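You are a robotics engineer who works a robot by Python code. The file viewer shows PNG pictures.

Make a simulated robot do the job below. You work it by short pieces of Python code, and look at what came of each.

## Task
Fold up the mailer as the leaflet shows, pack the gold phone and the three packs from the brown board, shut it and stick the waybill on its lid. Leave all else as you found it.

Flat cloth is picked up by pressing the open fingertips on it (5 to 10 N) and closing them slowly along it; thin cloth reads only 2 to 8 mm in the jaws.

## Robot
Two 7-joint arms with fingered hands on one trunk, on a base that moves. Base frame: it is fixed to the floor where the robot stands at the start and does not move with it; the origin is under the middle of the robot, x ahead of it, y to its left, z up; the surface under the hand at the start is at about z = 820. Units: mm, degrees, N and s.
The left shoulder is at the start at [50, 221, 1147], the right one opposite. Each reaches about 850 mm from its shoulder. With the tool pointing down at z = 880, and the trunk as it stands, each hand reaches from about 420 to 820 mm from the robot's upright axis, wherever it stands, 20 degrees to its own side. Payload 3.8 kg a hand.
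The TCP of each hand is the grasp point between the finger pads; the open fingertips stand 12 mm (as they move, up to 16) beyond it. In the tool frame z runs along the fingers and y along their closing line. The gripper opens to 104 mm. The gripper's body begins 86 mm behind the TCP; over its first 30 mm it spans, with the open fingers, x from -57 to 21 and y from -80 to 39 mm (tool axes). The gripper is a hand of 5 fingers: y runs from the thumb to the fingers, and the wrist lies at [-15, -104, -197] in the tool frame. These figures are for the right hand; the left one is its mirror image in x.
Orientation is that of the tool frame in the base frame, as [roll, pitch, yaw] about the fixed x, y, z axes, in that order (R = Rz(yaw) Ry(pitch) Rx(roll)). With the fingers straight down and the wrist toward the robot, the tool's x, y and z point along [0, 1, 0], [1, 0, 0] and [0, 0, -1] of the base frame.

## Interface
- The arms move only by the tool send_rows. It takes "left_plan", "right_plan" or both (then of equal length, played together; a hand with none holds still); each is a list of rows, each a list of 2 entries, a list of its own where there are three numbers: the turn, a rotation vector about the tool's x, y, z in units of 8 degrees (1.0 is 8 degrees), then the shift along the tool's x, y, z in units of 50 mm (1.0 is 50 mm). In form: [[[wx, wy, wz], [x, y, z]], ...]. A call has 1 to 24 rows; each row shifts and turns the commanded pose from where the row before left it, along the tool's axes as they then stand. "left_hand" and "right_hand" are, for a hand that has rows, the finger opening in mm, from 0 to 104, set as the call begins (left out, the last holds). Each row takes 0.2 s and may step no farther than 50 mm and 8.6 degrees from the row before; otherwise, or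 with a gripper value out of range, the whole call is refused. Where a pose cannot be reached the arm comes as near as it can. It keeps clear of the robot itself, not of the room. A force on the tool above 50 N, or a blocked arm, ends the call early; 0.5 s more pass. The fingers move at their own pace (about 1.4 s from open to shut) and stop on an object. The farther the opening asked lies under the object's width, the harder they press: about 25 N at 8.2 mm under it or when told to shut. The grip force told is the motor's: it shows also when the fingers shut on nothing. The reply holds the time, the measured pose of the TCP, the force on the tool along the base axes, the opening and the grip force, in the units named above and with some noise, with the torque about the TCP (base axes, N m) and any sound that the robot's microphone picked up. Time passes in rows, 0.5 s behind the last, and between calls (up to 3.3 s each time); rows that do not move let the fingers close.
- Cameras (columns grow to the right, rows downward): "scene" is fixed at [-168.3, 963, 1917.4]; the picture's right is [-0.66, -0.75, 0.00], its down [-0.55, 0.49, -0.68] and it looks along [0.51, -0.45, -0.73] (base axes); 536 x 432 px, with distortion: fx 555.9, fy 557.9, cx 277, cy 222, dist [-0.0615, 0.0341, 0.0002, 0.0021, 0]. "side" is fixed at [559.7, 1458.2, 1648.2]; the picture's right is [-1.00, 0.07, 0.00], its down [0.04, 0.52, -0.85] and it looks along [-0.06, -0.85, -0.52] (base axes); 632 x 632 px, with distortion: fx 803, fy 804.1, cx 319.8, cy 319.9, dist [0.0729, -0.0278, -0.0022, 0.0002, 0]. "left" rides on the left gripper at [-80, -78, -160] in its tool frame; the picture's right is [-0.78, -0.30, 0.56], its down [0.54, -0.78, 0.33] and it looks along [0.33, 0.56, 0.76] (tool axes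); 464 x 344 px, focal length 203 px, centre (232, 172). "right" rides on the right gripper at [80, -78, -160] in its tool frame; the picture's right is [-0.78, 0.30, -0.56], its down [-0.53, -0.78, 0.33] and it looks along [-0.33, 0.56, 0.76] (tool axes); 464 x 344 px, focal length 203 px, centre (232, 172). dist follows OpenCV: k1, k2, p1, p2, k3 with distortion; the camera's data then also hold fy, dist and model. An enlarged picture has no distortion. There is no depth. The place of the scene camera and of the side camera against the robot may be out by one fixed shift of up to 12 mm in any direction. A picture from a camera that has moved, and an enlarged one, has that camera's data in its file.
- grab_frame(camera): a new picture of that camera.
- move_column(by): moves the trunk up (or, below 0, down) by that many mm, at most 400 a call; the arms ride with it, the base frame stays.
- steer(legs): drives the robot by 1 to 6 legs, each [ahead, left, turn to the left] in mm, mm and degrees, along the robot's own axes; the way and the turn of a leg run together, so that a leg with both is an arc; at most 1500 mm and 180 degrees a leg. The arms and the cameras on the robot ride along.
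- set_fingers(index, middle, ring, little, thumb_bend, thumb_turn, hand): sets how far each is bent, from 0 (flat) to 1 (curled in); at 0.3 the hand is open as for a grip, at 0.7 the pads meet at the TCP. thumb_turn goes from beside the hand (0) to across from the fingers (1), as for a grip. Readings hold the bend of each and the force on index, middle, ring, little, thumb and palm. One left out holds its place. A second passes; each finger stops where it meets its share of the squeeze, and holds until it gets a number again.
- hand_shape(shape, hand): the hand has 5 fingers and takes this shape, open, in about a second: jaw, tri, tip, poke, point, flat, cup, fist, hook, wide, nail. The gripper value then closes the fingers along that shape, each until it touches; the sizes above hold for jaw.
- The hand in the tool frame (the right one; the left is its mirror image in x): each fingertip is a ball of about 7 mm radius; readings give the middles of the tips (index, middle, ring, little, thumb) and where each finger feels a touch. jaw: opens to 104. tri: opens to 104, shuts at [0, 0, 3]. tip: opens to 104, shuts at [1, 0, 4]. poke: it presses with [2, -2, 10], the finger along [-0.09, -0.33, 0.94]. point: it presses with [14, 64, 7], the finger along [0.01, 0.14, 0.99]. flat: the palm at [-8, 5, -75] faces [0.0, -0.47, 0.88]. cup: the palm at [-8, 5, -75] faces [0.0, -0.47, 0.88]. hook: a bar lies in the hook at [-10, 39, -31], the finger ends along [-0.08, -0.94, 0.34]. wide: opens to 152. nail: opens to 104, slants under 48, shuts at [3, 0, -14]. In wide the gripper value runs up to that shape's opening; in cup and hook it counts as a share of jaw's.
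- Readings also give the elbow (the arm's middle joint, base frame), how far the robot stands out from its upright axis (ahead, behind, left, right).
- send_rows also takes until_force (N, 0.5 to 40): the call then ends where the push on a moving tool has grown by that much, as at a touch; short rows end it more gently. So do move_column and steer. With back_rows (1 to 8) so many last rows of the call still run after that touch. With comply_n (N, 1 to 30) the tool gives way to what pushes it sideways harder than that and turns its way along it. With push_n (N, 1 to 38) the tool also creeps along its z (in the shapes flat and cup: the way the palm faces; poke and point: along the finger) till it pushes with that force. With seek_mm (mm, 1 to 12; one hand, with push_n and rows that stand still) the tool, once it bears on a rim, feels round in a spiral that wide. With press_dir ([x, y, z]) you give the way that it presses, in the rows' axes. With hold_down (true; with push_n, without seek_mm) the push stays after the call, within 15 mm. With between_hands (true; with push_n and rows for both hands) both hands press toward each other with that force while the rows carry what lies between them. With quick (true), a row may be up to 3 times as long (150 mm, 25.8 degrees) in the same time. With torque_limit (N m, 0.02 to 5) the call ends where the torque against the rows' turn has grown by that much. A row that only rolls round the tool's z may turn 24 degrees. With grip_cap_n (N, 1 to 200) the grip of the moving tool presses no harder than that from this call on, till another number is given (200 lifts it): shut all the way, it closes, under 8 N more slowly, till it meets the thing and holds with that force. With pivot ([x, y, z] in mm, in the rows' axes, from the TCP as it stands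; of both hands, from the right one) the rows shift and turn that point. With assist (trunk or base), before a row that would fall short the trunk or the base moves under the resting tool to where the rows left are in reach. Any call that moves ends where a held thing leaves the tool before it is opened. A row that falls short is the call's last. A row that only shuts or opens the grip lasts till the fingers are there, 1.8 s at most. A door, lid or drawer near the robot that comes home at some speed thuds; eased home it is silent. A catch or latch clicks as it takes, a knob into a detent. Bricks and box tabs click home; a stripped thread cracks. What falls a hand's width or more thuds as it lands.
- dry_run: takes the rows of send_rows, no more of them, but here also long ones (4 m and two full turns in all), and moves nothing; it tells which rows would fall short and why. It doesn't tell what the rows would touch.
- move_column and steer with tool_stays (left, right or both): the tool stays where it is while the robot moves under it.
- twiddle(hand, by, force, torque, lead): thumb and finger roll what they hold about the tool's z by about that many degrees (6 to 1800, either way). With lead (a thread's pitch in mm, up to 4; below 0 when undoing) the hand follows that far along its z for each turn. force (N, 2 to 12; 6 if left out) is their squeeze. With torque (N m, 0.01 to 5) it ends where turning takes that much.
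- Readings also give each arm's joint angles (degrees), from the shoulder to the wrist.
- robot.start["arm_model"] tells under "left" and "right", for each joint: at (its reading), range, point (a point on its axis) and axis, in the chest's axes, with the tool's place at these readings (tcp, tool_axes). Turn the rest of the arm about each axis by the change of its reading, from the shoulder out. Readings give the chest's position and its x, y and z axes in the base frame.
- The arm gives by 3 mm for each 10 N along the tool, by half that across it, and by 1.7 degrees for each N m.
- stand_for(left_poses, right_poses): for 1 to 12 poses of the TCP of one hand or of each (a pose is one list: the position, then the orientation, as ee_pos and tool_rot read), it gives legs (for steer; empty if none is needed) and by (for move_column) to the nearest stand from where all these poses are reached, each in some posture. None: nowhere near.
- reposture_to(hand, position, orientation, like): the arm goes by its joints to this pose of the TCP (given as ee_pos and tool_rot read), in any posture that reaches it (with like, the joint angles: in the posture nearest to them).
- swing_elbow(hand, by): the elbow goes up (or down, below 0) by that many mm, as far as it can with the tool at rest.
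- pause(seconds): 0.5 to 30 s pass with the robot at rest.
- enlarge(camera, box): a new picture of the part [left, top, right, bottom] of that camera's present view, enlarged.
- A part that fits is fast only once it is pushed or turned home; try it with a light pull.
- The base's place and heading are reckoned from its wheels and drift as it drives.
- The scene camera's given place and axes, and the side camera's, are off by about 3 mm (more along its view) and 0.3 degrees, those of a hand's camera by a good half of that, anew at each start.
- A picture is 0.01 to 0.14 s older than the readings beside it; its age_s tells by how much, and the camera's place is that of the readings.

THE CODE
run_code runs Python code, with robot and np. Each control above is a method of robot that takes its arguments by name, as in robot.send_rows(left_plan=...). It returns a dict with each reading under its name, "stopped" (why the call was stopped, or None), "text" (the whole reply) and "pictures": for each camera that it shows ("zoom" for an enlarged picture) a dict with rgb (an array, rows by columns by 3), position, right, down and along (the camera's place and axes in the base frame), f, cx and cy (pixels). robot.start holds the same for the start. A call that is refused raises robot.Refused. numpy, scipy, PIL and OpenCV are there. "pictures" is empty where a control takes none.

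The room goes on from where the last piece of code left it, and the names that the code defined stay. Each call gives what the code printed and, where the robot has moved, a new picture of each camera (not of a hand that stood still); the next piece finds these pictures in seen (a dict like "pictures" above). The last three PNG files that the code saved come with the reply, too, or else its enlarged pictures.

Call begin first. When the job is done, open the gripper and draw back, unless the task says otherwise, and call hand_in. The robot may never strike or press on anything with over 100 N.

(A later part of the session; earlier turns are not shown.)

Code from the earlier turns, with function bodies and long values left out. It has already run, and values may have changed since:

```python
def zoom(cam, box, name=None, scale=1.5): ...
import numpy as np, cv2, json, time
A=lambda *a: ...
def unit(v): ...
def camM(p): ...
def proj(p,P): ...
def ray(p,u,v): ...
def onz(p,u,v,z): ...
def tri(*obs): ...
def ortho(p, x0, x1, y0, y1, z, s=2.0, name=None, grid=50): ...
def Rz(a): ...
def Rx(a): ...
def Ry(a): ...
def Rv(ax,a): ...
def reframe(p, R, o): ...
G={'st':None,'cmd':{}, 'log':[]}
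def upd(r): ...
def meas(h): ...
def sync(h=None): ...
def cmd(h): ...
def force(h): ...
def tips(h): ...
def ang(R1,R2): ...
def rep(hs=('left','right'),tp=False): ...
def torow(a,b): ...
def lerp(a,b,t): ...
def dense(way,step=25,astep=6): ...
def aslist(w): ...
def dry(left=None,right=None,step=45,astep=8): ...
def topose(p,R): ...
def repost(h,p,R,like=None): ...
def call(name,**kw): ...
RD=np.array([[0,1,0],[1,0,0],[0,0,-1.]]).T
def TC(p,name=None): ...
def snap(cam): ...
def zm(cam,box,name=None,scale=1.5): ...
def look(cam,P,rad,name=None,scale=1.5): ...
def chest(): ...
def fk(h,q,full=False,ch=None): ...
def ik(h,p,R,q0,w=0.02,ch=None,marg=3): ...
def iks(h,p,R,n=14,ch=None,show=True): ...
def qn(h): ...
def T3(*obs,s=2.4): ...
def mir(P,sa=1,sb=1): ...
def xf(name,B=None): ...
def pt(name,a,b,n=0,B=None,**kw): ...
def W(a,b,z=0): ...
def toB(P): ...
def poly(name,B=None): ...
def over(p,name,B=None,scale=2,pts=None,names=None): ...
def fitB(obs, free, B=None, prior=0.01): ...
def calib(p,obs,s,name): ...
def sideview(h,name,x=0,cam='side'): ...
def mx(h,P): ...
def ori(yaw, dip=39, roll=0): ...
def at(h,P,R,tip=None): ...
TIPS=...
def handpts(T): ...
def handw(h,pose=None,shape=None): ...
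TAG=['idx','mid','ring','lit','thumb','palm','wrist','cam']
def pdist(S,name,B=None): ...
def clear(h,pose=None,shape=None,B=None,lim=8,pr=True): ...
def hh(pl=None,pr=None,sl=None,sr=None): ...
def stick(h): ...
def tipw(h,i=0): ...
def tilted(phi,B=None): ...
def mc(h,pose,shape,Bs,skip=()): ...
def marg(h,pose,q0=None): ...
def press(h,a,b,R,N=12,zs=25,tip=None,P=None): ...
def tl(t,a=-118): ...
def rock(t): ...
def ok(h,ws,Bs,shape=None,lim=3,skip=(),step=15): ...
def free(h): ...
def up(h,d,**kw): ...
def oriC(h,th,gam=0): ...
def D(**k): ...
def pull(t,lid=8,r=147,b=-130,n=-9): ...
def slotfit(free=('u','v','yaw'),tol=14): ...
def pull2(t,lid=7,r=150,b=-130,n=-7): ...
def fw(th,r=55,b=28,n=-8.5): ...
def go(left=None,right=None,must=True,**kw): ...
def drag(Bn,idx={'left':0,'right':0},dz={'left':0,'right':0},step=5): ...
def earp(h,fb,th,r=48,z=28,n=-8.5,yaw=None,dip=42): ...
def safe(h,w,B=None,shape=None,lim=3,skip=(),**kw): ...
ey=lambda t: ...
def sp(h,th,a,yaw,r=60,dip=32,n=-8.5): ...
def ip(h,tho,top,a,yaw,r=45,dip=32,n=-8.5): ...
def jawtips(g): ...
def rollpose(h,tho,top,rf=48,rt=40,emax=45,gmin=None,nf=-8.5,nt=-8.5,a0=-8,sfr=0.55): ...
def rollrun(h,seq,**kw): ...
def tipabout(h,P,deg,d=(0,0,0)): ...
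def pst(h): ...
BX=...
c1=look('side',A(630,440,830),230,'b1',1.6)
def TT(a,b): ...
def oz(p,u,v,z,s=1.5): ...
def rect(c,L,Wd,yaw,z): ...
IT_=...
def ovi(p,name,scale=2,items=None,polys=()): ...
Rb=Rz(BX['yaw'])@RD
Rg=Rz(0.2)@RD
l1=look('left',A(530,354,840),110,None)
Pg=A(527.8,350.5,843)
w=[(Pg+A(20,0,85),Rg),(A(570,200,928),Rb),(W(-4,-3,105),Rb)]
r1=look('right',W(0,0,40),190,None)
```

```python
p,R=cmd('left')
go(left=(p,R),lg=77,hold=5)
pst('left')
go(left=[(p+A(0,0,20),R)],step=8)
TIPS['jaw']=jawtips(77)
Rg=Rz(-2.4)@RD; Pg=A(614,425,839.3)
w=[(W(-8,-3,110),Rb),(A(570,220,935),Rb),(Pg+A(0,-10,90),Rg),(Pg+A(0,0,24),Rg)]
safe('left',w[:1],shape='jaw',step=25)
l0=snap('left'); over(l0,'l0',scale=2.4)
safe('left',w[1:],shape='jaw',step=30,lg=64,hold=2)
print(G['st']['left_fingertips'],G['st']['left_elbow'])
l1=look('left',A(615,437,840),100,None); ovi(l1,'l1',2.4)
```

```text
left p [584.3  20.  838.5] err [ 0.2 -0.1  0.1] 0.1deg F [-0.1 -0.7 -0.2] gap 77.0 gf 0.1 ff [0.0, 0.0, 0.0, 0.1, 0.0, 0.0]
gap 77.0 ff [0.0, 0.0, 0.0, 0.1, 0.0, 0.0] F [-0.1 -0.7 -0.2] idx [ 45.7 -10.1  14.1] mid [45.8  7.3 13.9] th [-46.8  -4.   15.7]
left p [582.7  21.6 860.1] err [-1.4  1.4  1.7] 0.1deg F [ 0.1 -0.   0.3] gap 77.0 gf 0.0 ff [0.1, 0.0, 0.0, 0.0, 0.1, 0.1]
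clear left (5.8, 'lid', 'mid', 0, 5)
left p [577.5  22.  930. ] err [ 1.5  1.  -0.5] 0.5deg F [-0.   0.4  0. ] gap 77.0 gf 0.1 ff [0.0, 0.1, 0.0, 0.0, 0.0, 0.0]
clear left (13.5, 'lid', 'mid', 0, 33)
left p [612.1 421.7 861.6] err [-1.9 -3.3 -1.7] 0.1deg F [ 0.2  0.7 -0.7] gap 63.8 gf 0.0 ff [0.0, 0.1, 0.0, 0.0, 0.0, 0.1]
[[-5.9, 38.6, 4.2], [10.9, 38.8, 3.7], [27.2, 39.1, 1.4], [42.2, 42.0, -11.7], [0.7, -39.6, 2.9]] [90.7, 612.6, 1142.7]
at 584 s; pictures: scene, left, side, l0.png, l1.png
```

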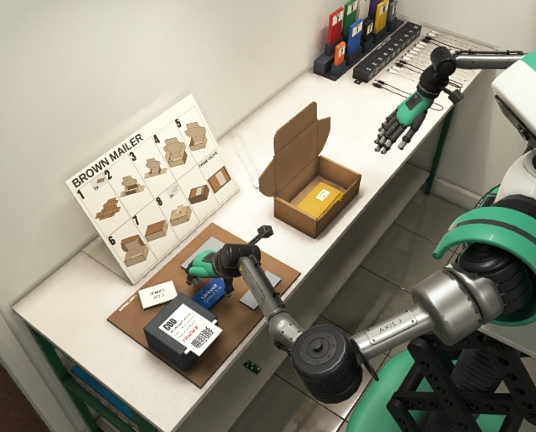

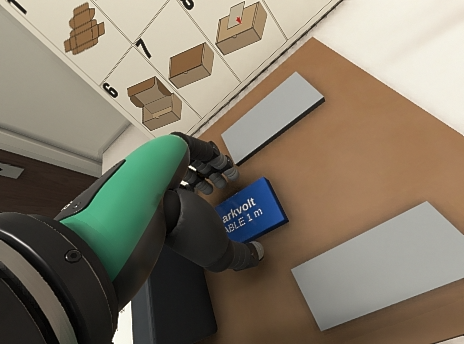

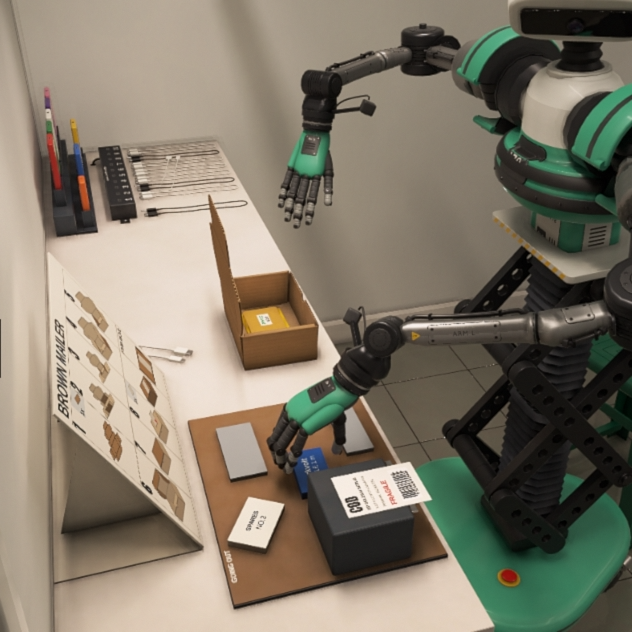

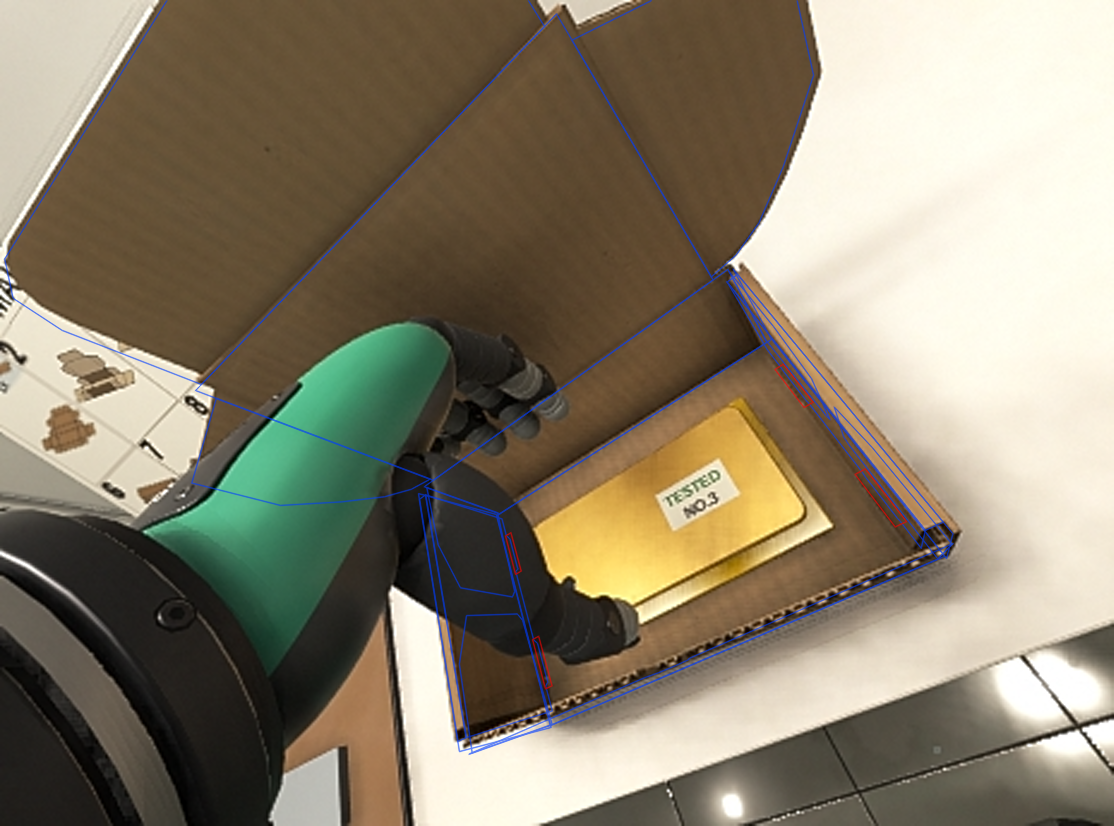

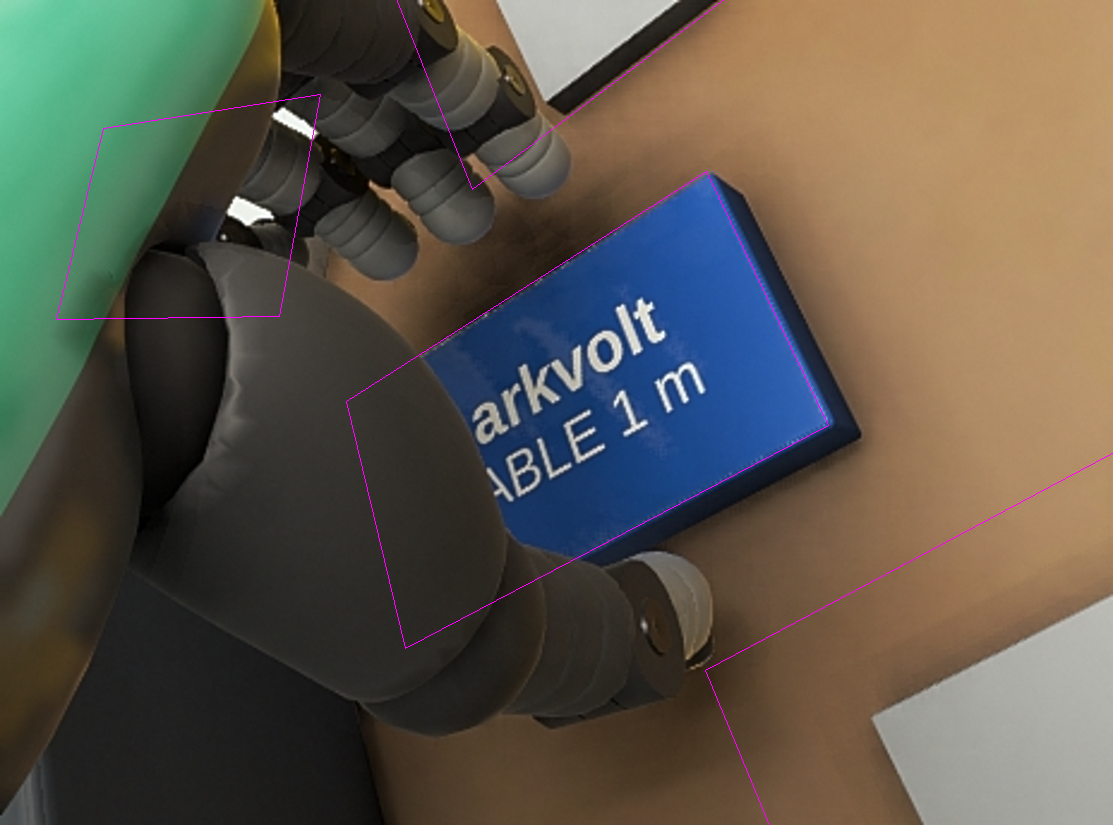

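```python
Pg=A(615,425.5,839.6)
go(left=(Pg+A(0,0,12),Rg),step=5)
go(left=(Pg,Rg),step=4,until_force=3)
go(left=(Pg,Rg),hold=2)
go(left=(Pg,Rg),lg=35,hold=8,grip_cap_n=11)
print(G['st']['left_fingertips'],G['st']['left_touch'])
go(left=(Pg+A(0,0,14),Rg),step=5)
go(left=(Pg+A(-10,-40,90),Rg),step=20)
TIPS['jaw']=jawtips(50)
R9=Rz(BX['yaw']-90)@RD
w=[(A(560,300,940),Rz(-45)@RD),(A(565,180,940),R9),(W(-14,-34,110),R9)]
print(dry(left=w)); ok('left',w,BX,'jaw'); print(hh(w[-1],meas('right'),'jaw','flat'),hh((W(-3,-34,25),R9),meas('right'),'jaw','flat'))
for b in (-34,38): print(mc('left',(W(-3,b,29),R9),'jaw',[BX]))
```

```text
left p [614.3 428.5 852.3] err [-0.7  3.   0.7] 0.1deg F [-0.3  0.3  0. ] gap 63.8 gf 0.1 ff [0.0, 0.0, 0.0, 0.1, 0.1, 0.0]
left p [616.9 426.2 839.9] err [1.9 0.7 0.3] 0.1deg F [-0.3 -0.4  0.4] gap 63.8 gf 0.0 ff [0.0, 0.4, 0.0, 0.0, 0.0, 0.0]
left p [616.7 426.1 839.8] err [1.7 0.6 0.2] 0.1deg F [0.3 0.5 0.3] gap 63.9 gf 0.0 ff [0.0, 0.4, 0.0, 0.0, 0.0, 0.1]
left p [616.7 426.1 839.7] err [1.7 0.6 0.1] 0.1deg F [ 0.7 -0.6  0.2] gap 44.2 gf 11.2 ff [5.6, 2.9, 1.8, 0.0, 10.0, 0.1]
[[-6.1, 29.2, 4.2], [10.6, 29.5, 3.8], [28.4, 28.7, 0.1], [43.4, 25.8, -12.3], [0.2, -31.2, 2.9]] [[-5.8, 25.5, 3.9], [10.5, 23.7, 3.2], [27.3, 23.3, -0.1], None, [-0.7, -26.1, 3.0]]
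left p [616.5 425.7 853.3] err [ 1.5  0.2 -0.3] 0.2deg F [-0.3  0.1 -0.6] gap 43.6 gf 10.6 ff [5.5, 2.7, 1.9, 0.1, 10.0, 0.0]
left p [605.3 383.  930.8] err [ 0.3 -2.5  1.2] 0.1deg F [-0.7 -0.4  0. ] gap 43.6 gf 11.3 ff [5.5, 2.6, 1.8, 0.0, 10.0, 0.1]
every row is in reach
left fingertips at the last pose, as now bent (base frame): [[561.0, 81.0, 927.0], [577.0, 85.0, 927.0], [594.0, 89.0, 931.0], [608.0, 95.0, 943.0], [553.0, 141.0, 928.0]]
clear left (30.7, 'iL', 'thumb', 21, 29)
(72.5, 'idx', 'mid') (103.4, 'palm', 'mid')
(3.4, 'iR', 'mid')
(16.0, 'base', 'idx')
at 592 s; pictures: scene, left, side
```

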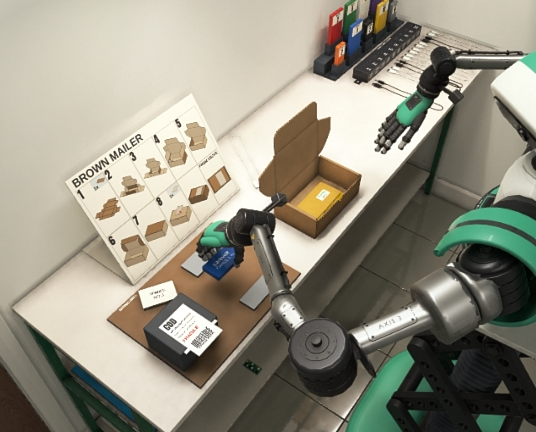

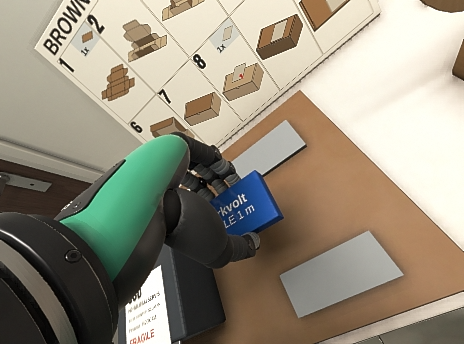

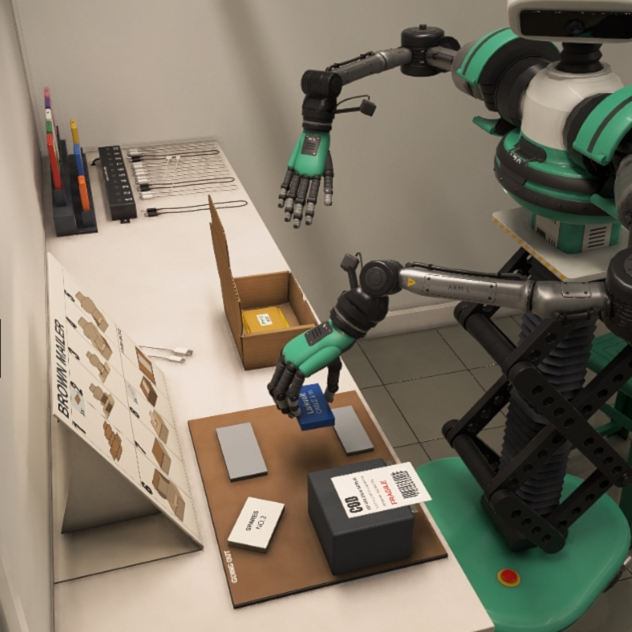

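```python
w[-1]=(W(-12,-28,110),R9)
go(left=w,step=30)
l0=snap('left'); over(l0,'l0',scale=2.4)
r1=look('right',W(0,0,40),190,None); over(r1,'r1',scale=2.4)
```

```text
left p [573.9  -4.2 931.2] err [ 1.7 -0.2  0.7] 0.4deg F [ 0.  -0.3 -1. ] gap 43.5 gf 11.0 ff [5.4, 2.7, 1.8, 0.0, 10.1, 0.1]
at 597 s; pictures: scene, left, side, l0.png, r1.png
```

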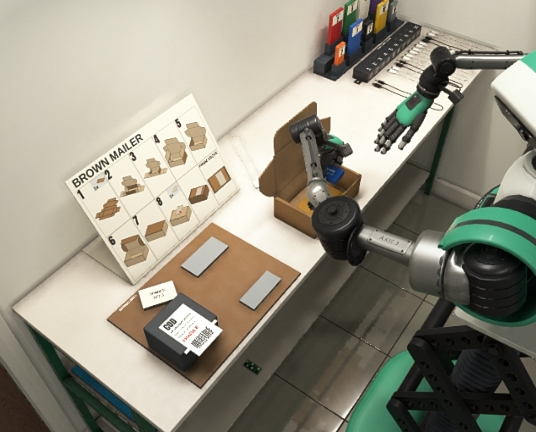

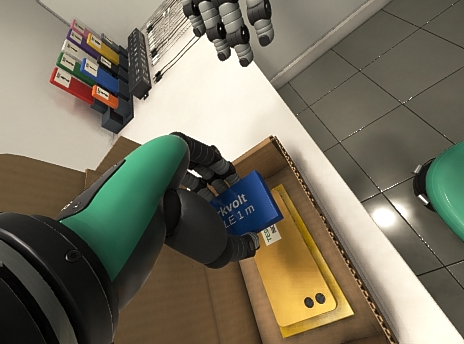

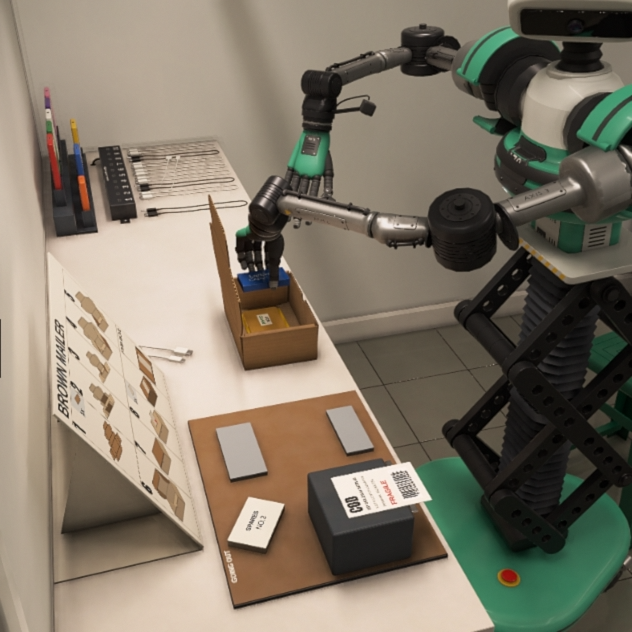

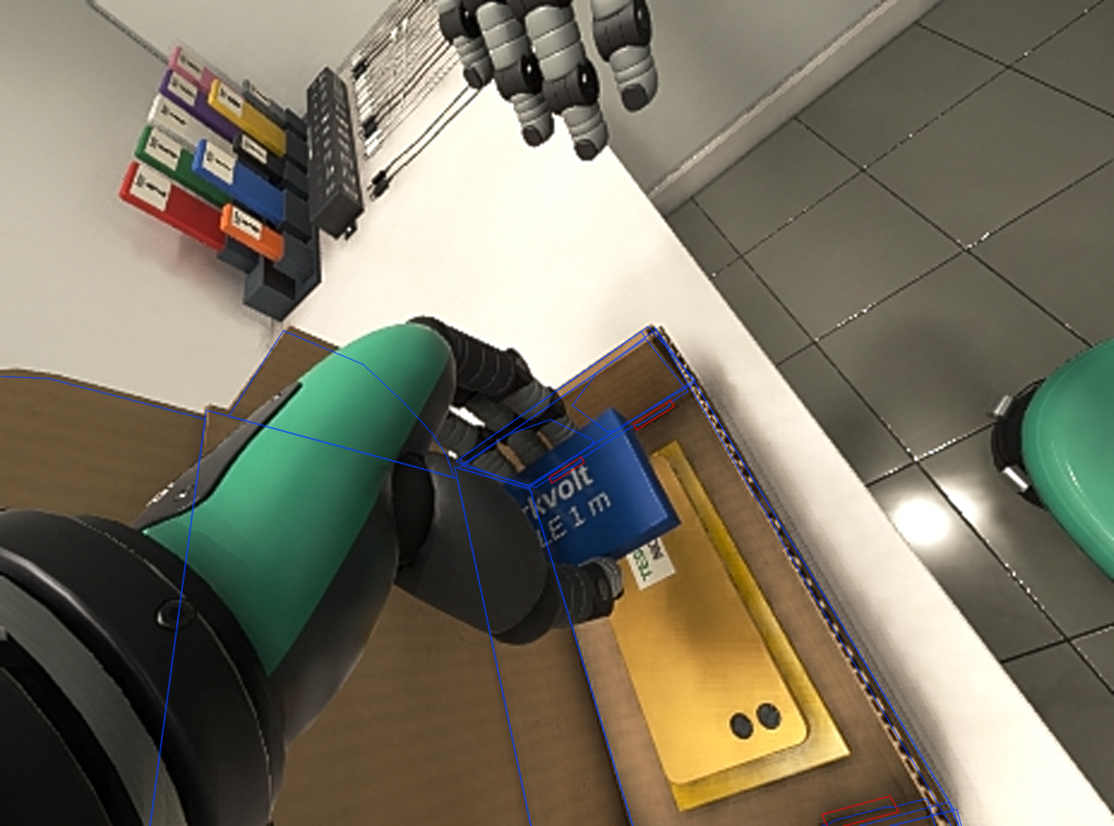

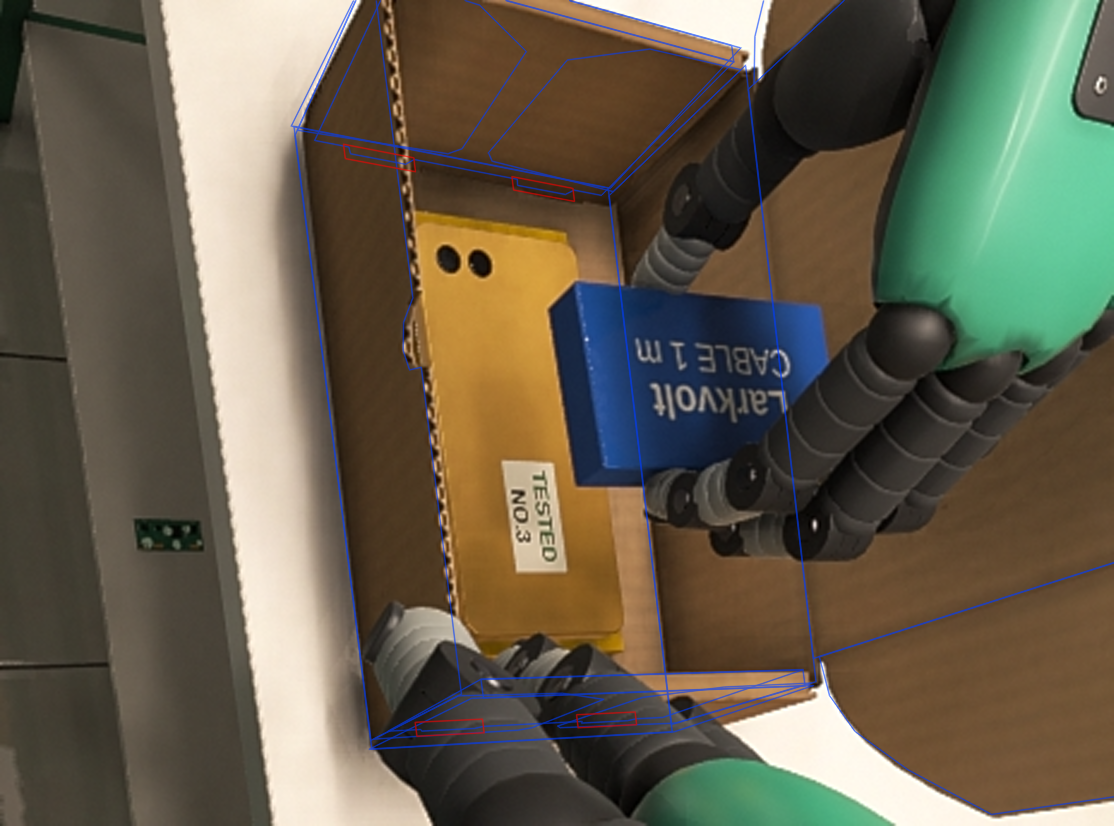

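```python
BX.update(u=BX['u']+1,yaw=0.0)
go(left=(W(-3,-28,50),R9),step=12,until_force=3)
go(left=(W(-3,-28,24),R9),step=3,until_force=2)
pst('left'); print(toB(meas('left')[0]))
p,R=cmd('left')
assert 26<toB(p)[2]<34
go(left=(p+A(0,0,0.5),R),lg=57,hold=5)
go(left=[(p+A(0,0,20),R)],step=8)
go(left=[(W(-12,-20,115),R)],step=25)
r1=look('right',W(0,0,40),190,None); over(r1,'r1',scale=2.4)
Rg=Rz(-31.4)@RD; Pg=A(715.4,514.8,839)-Rg@A(10,0,0)
w=[(A(570,200,940),R9),(A(620,380,950),Rz(-45)@RD),(Pg+A(-10,-20,100),Rg),(Pg+A(0,0,24),Rg),(Pg,Rg)]
print(Pg,dry(left=w))
```

```text
left p [581.5  -4.8 871.2] err [-0.5 -0.8  0.7] 0.3deg F [-0.   0.8 -0.3] gap 43.5 gf 10.9 ff [5.5, 2.7, 1.7, 0.0, 10.0, 0.1]
  >> stopped in row 9 (left hand): the force on the tool changed by as much as was asked; the commanded pose now lies on the row's line, as far along as the tool got
left p [582.1  -6.1 848.2] err [0. 0. 0.] 0.0deg F [ 0.3 -0.2  0.9] gap 43.5 gf 11.1 ff [5.9, 2.9, 1.9, 0.0, 11.0, 0.1]
gap 43.5 ff [5.9, 2.9, 1.9, 0.0, 11.0, 0.1] F [ 0.3 -0.2  0.9] idx [ -9.5 -58.6  23.9] mid [  7.8 -59.6  23.8] th [-2.   0.6 24.7]
[ -2.9 -30.1  27.7]
left p [582.   -5.6 849.2] err [-0.1  0.5  0.5] 0.0deg F [-0.4  0.2  1.5] gap 57.1 gf 0.0 ff [0.0, 0.0, 0.0, 0.0, 0.0, 0.0]
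left p [582.1  -6.5 867. ] err [ 0.  -0.3 -1.2] 0.0deg F [-0.6 -0.3  0.5] gap 57.1 gf 0.0 ff [0.1, 0.0, 0.0, 0.0, 0.0, 0.0]
left p [572.1   5.2 935.6] err [-0.9  1.2  0.1] 0.3deg F [-0.9 -0.3 -0.4] gap 57.1 gf 0.0 ff [0.0, 0.0, 0.0, 0.0, 0.0, 0.0]
[710.2 506.3 839. ] left hand would fall short: row 4, 5 (row 4: the arm is stretched; short by 5.0 mm and 0.0 degrees; the last pose is in reach with the trunk moved by -150.0 mm; with assist the robot looks for a place from which the rows are in reach)
left fingertips at the last pose, as now bent (base frame): [[618.0, 629.0, 837.0], [623.0, 646.0, 837.0], [629.0, 661.0, 840.0], [636.0, 675.0, 853.0], [551.0, 659.0, 838.0]]
at 606 s; pictures: scene, left, side, r1.png
```

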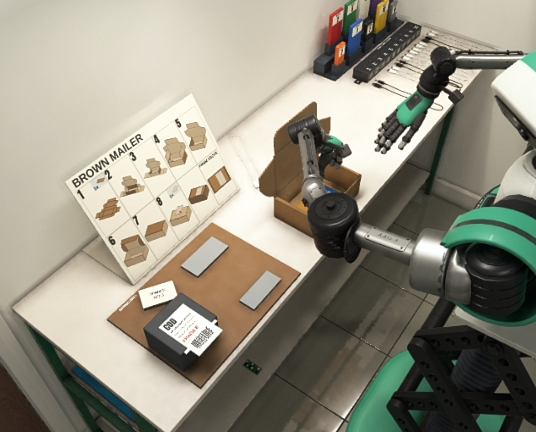

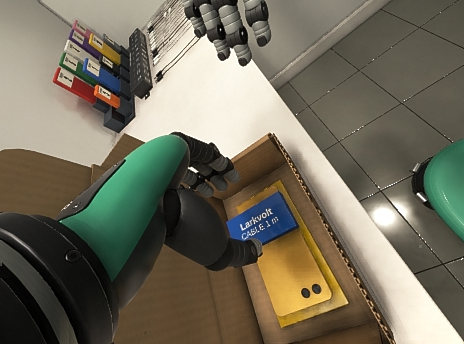

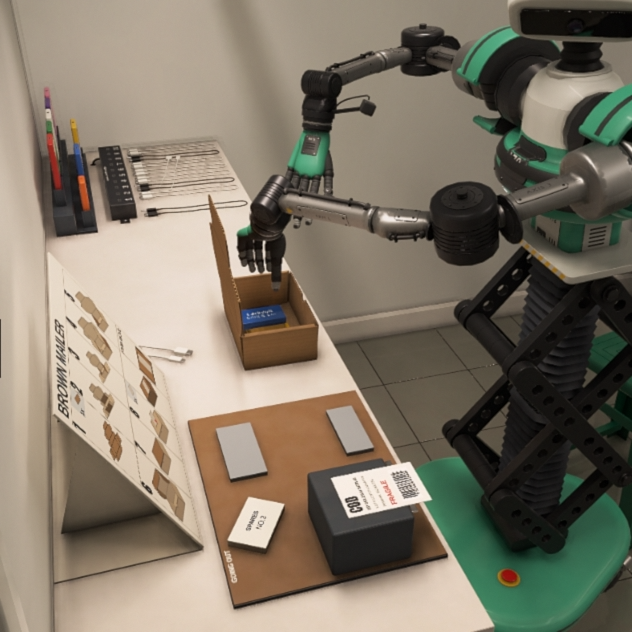

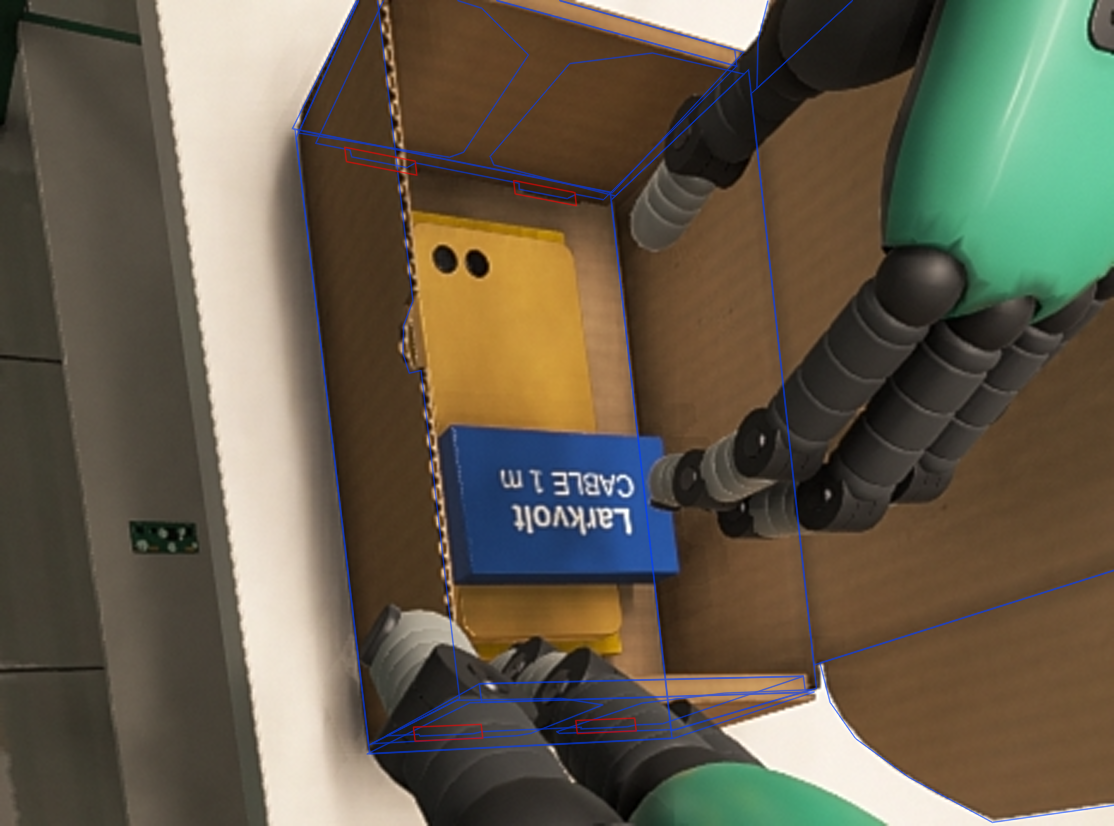

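```python
PR=[oz(c1,*q,903,1.6) for q in [(530,503),(612,708),(878,652),(775,453)]]; print(PR)
Rg=Rz(58.6)@RD; Pg=A(715.4,514.8,838.6)-Rg@A(2,0,0)
w=[(A(570,200,940),R9),(A(600,330,950),Rz(-30)@RD),(A(660,430,950),Rz(30)@RD),(Pg+A(-10,-20,100),Rg),(Pg+A(0,0,24),Rg),(Pg,Rg)]
print(Pg,dry(left=w)); print(marg('left',(Pg,Rg)))
TIPS['jaw']=jawtips(96)
S_=handw('left',(Pg,Rg),'jaw'); lo=A(530,500,820); hi=A(648,632,904)
d=np.linalg.norm(np.maximum(np.maximum(lo-S_[:,:3],S_[:,:3]-hi),0),axis=1)-S_[:,3]; print(d.min(),TAG[int(S_[d.argmin(),4])],S_[:,0].max())
```

```text
[array([639.1, 516.4, 903. ]), array([639.1, 634.1, 903. ]), array([531.5, 634.7, 903. ]), array([530.7, 514.9, 903. ])]
[717.1 513.8 838.6] every row is in reach
left fingertips at the last pose, as now bent (base frame): [[609.0, 688.0, 837.0], [592.0, 692.0, 837.0], [577.0, 699.0, 839.0], [563.0, 706.0, 852.0], [579.0, 621.0, 837.0]]
(np.float64(0.1), 25, array([  78.,   22., -104.,   28.,   61.,  -57.,   82.]))
25.677322031634617 palm 751.5515181789087
at 606 s; pictures: scene, side
```

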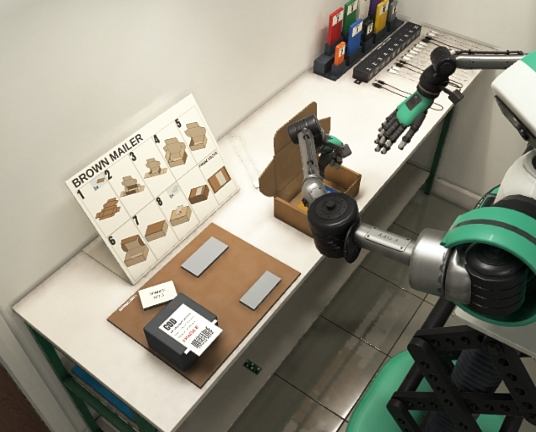

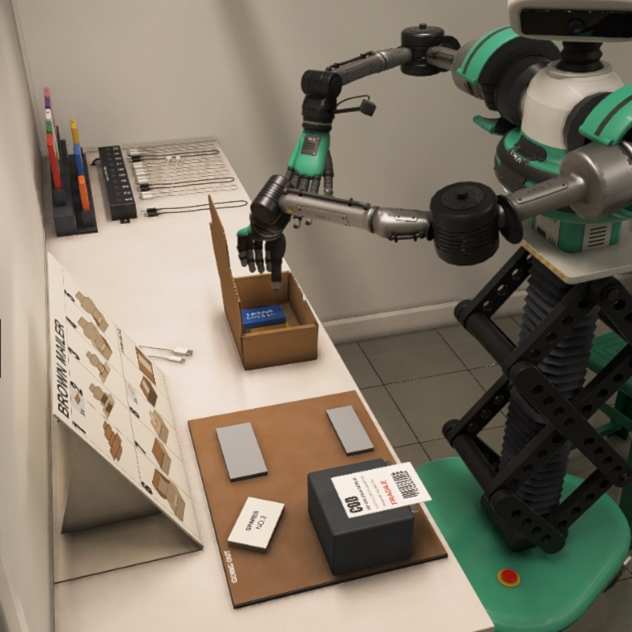

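```python
go(left=w[:-1],step=30,lg=97,hold=2)
l1=look('left',A(715,515,838),100,None); ovi(l1,'l1',2.4,items={k:IT_[k] for k in ('spares','bill')})
s1=look('side',A(700,515,850),120,'s1',1.5)
```

```text
left p [718.5 513.5 863.9] err [ 1.4 -0.2  1.3] 0.5deg F [ 0.6 -0.7 -0.4] gap 93.9 gf 0.1 ff [0.0, 0.0, 0.1, 0.0, 0.0, 0.0]
at 614 s; pictures: scene, left, side, l1.png, s1.png
```

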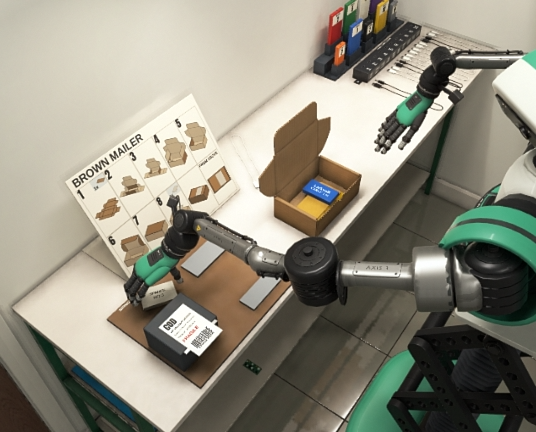

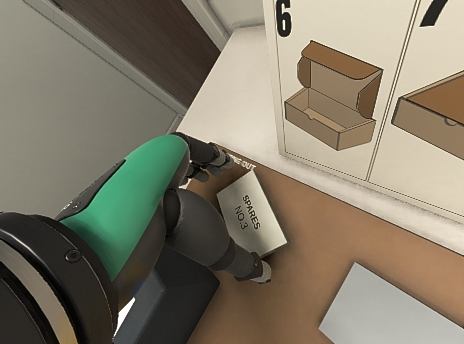

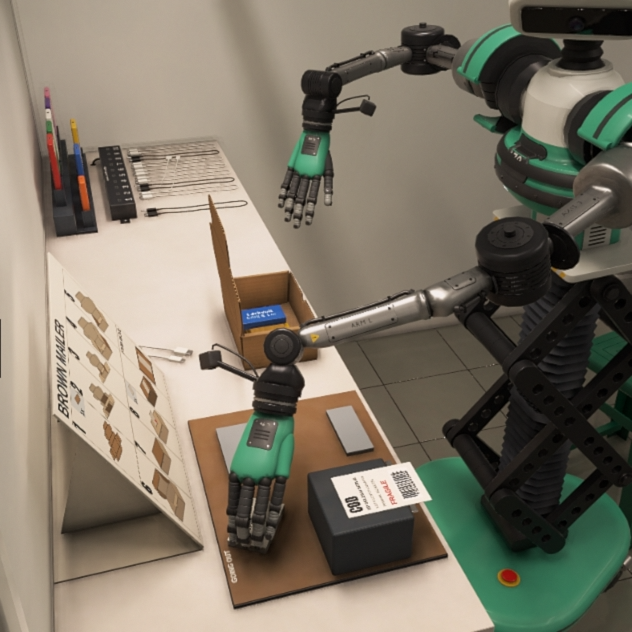

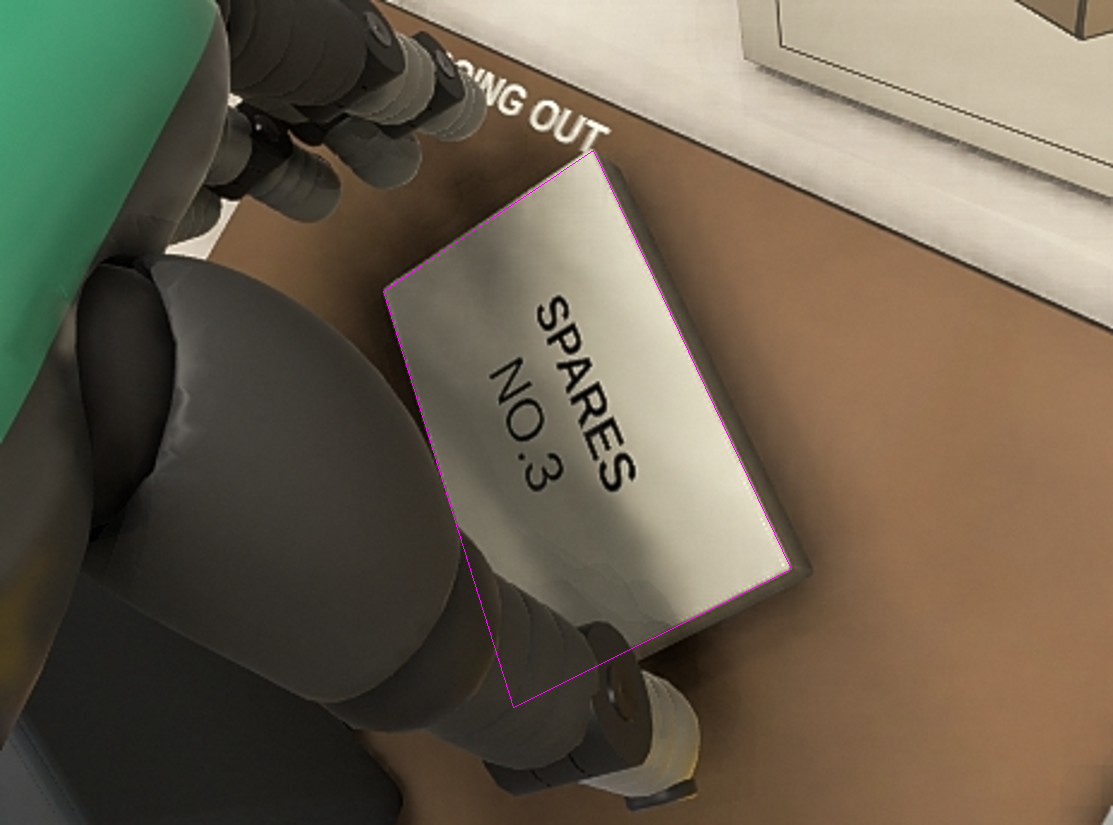

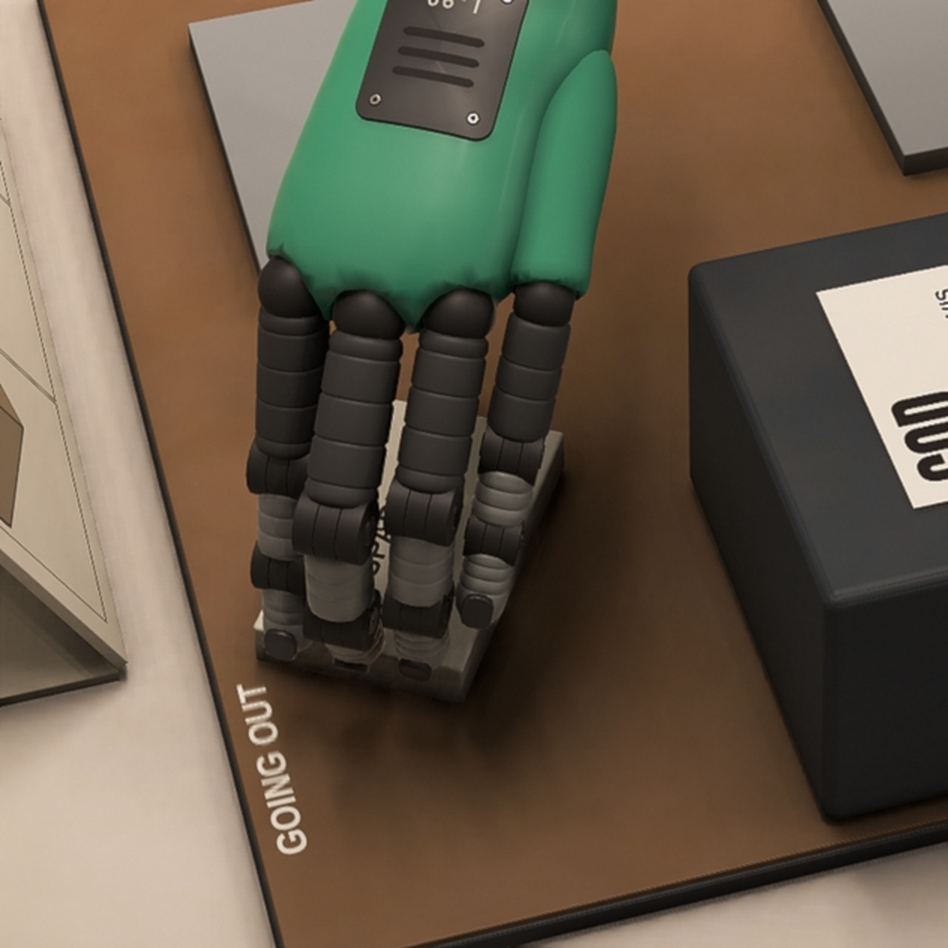

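```python
Pg=A(715.4,514.8,839)-Rg@A(7,-0.7,0)
go(left=(Pg+A(0,0,16),Rg),step=5,lg=99,hold=2)
go(left=(Pg,Rg),step=4,until_force=3)
go(left=(Pg,Rg),lg=68,hold=8,grip_cap_n=11)
print(G['st']['left_fingertips'],G['st']['left_touch'])
go(left=(Pg+A(0,0,14),Rg),step=5)
go(left=(Pg+A(-10,-30,100),Rg),step=20)
TIPS['jaw']=jawtips(80); Rb=Rz(BX['yaw'])@RD
w=[(A(640,400,945),Rz(25)@RD),(A(570,260,935),Rb),(W(-10,28,108),Rb)]
print(mc('left',(W(-3,28,30),Rb),'jaw',[BX]))
```

```text
left p [720.6 510.8 855.1] err [-1.2 -0.9  0.1] 0.1deg F [-0.3 -1.2  0.5] gap 98.9 gf 0.1 ff [0.1, 0.1, 0.1, 0.1, 0.0, 0.0]
left p [724.6 512.5 839.9] err [2.9 0.7 0.9] 0.5deg F [-1.1 -0.6  2.6] gap 99.4 gf 0.1 ff [0.0, 2.4, 0.0, 0.0, 0.1, 0.0]
left p [725.2 512.8 840.1] err [3.4 1.  1.1] 0.5deg F [0.4 0.7 3.6] gap 79.2 gf 11.0 ff [5.8, 4.8, 2.0, 0.1, 11.2, 0.0]
[[-5.5, 47.1, 3.6], [10.8, 46.9, 4.7], [26.9, 46.2, -0.8], [42.2, 42.1, -12.3], [0.0, -47.4, 2.6]] [[-6.9, 41.6, 5.2], [10.0, 45.6, 7.6], [27.5, 41.8, 0.5], None, [-1.0, -42.3, 4.3]]
left p [724.1 511.4 853.5] err [ 2.3 -0.4  0.5] 0.4deg F [ 0.6 -0.7 -0.5] gap 79.0 gf 11.2 ff [5.9, 3.2, 2.0, 0.0, 11.1, 0.0]
left p [713.2 481.5 938.7] err [ 1.5 -0.2 -0.3] 0.4deg F [ 1.2  0.5 -0.3] gap 79.0 gf 11.1 ff [5.9, 3.2, 2.0, 0.0, 11.1, 0.1]
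(4.6, 'lid', 'mid')
at 621 s; pictures: scene, left, side
```

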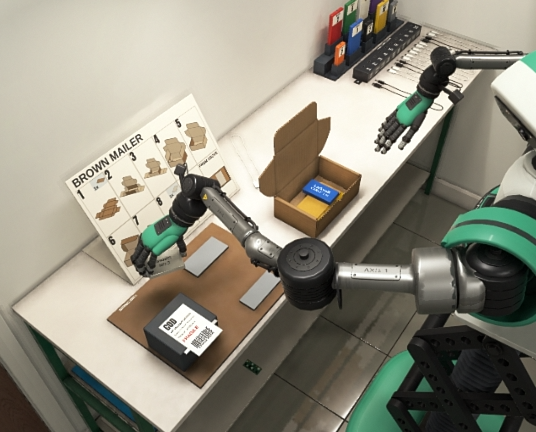

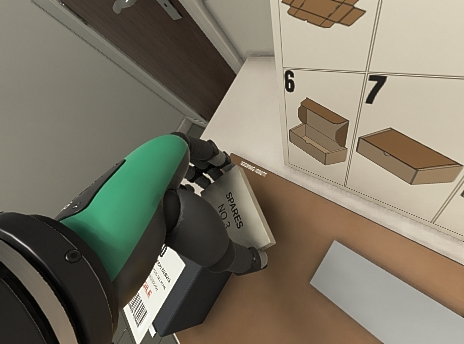

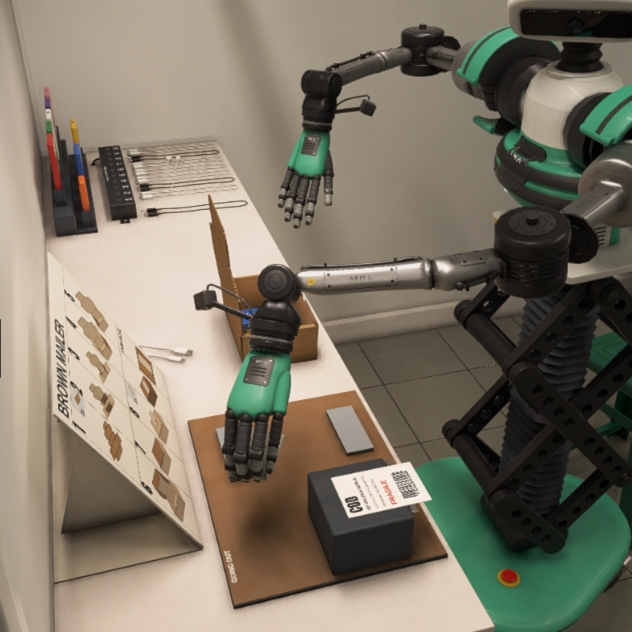

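```python
z1=zm('left',[275,60,464,200],'z1',2.4)
safe('left',w,shape='jaw',step=30)
go(left=(W(-3,28,50),Rb),step=12,until_force=3)
go(left=(W(-3,28,24),Rb),step=3,until_force=2)
pst('left'); print(toB(meas('left')[0]))
r1=look('right',W(0,0,40),190,None); over(r1,'r1',scale=2.4)
```

```text
clear left (16.1, 'lid', 'mid', 32, 33)
left p [580.3  50.1 925.9] err [ 5.3 -1.9 -2.6] 0.8deg F [ 0.4 -0.6 -1.1] gap 78.5 gf 11.0 ff [5.4, 3.1, 2.2, 0.0, 10.7, 0.1]
left p [586.   51.5 867.4] err [ 4.  -0.5 -3.1] 0.6deg F [ 0.2 -0.  -0.3] gap 78.5 gf 10.2 ff [5.4, 3.2, 2.3, 0.0, 10.6, 0.0]
  >> stopped in row 9 (left hand): the force on the tool changed by as much as was asked; the commanded pose now lies on the row's line, as far along as the tool got
left p [586.6  51.4 845.4] err [0. 0. 0.] 0.0deg F [ 0.2 -0.   0.1] gap 77.6 gf 11.1 ff [5.7, 3.4, 2.1, 0.1, 10.7, 0.0]
gap 77.6 ff [5.7, 3.4, 2.1, 0.1, 10.7, 0.0] F [ 0.2 -0.   0.1] idx [48.8 22.2 21.4] mid [46.9 39.7 21.2] th [-45.4  26.5  21.2]
[ 1.6 27.4 24.9]
at 631 s; pictures: scene, left, side, z1.png, r1.png
```

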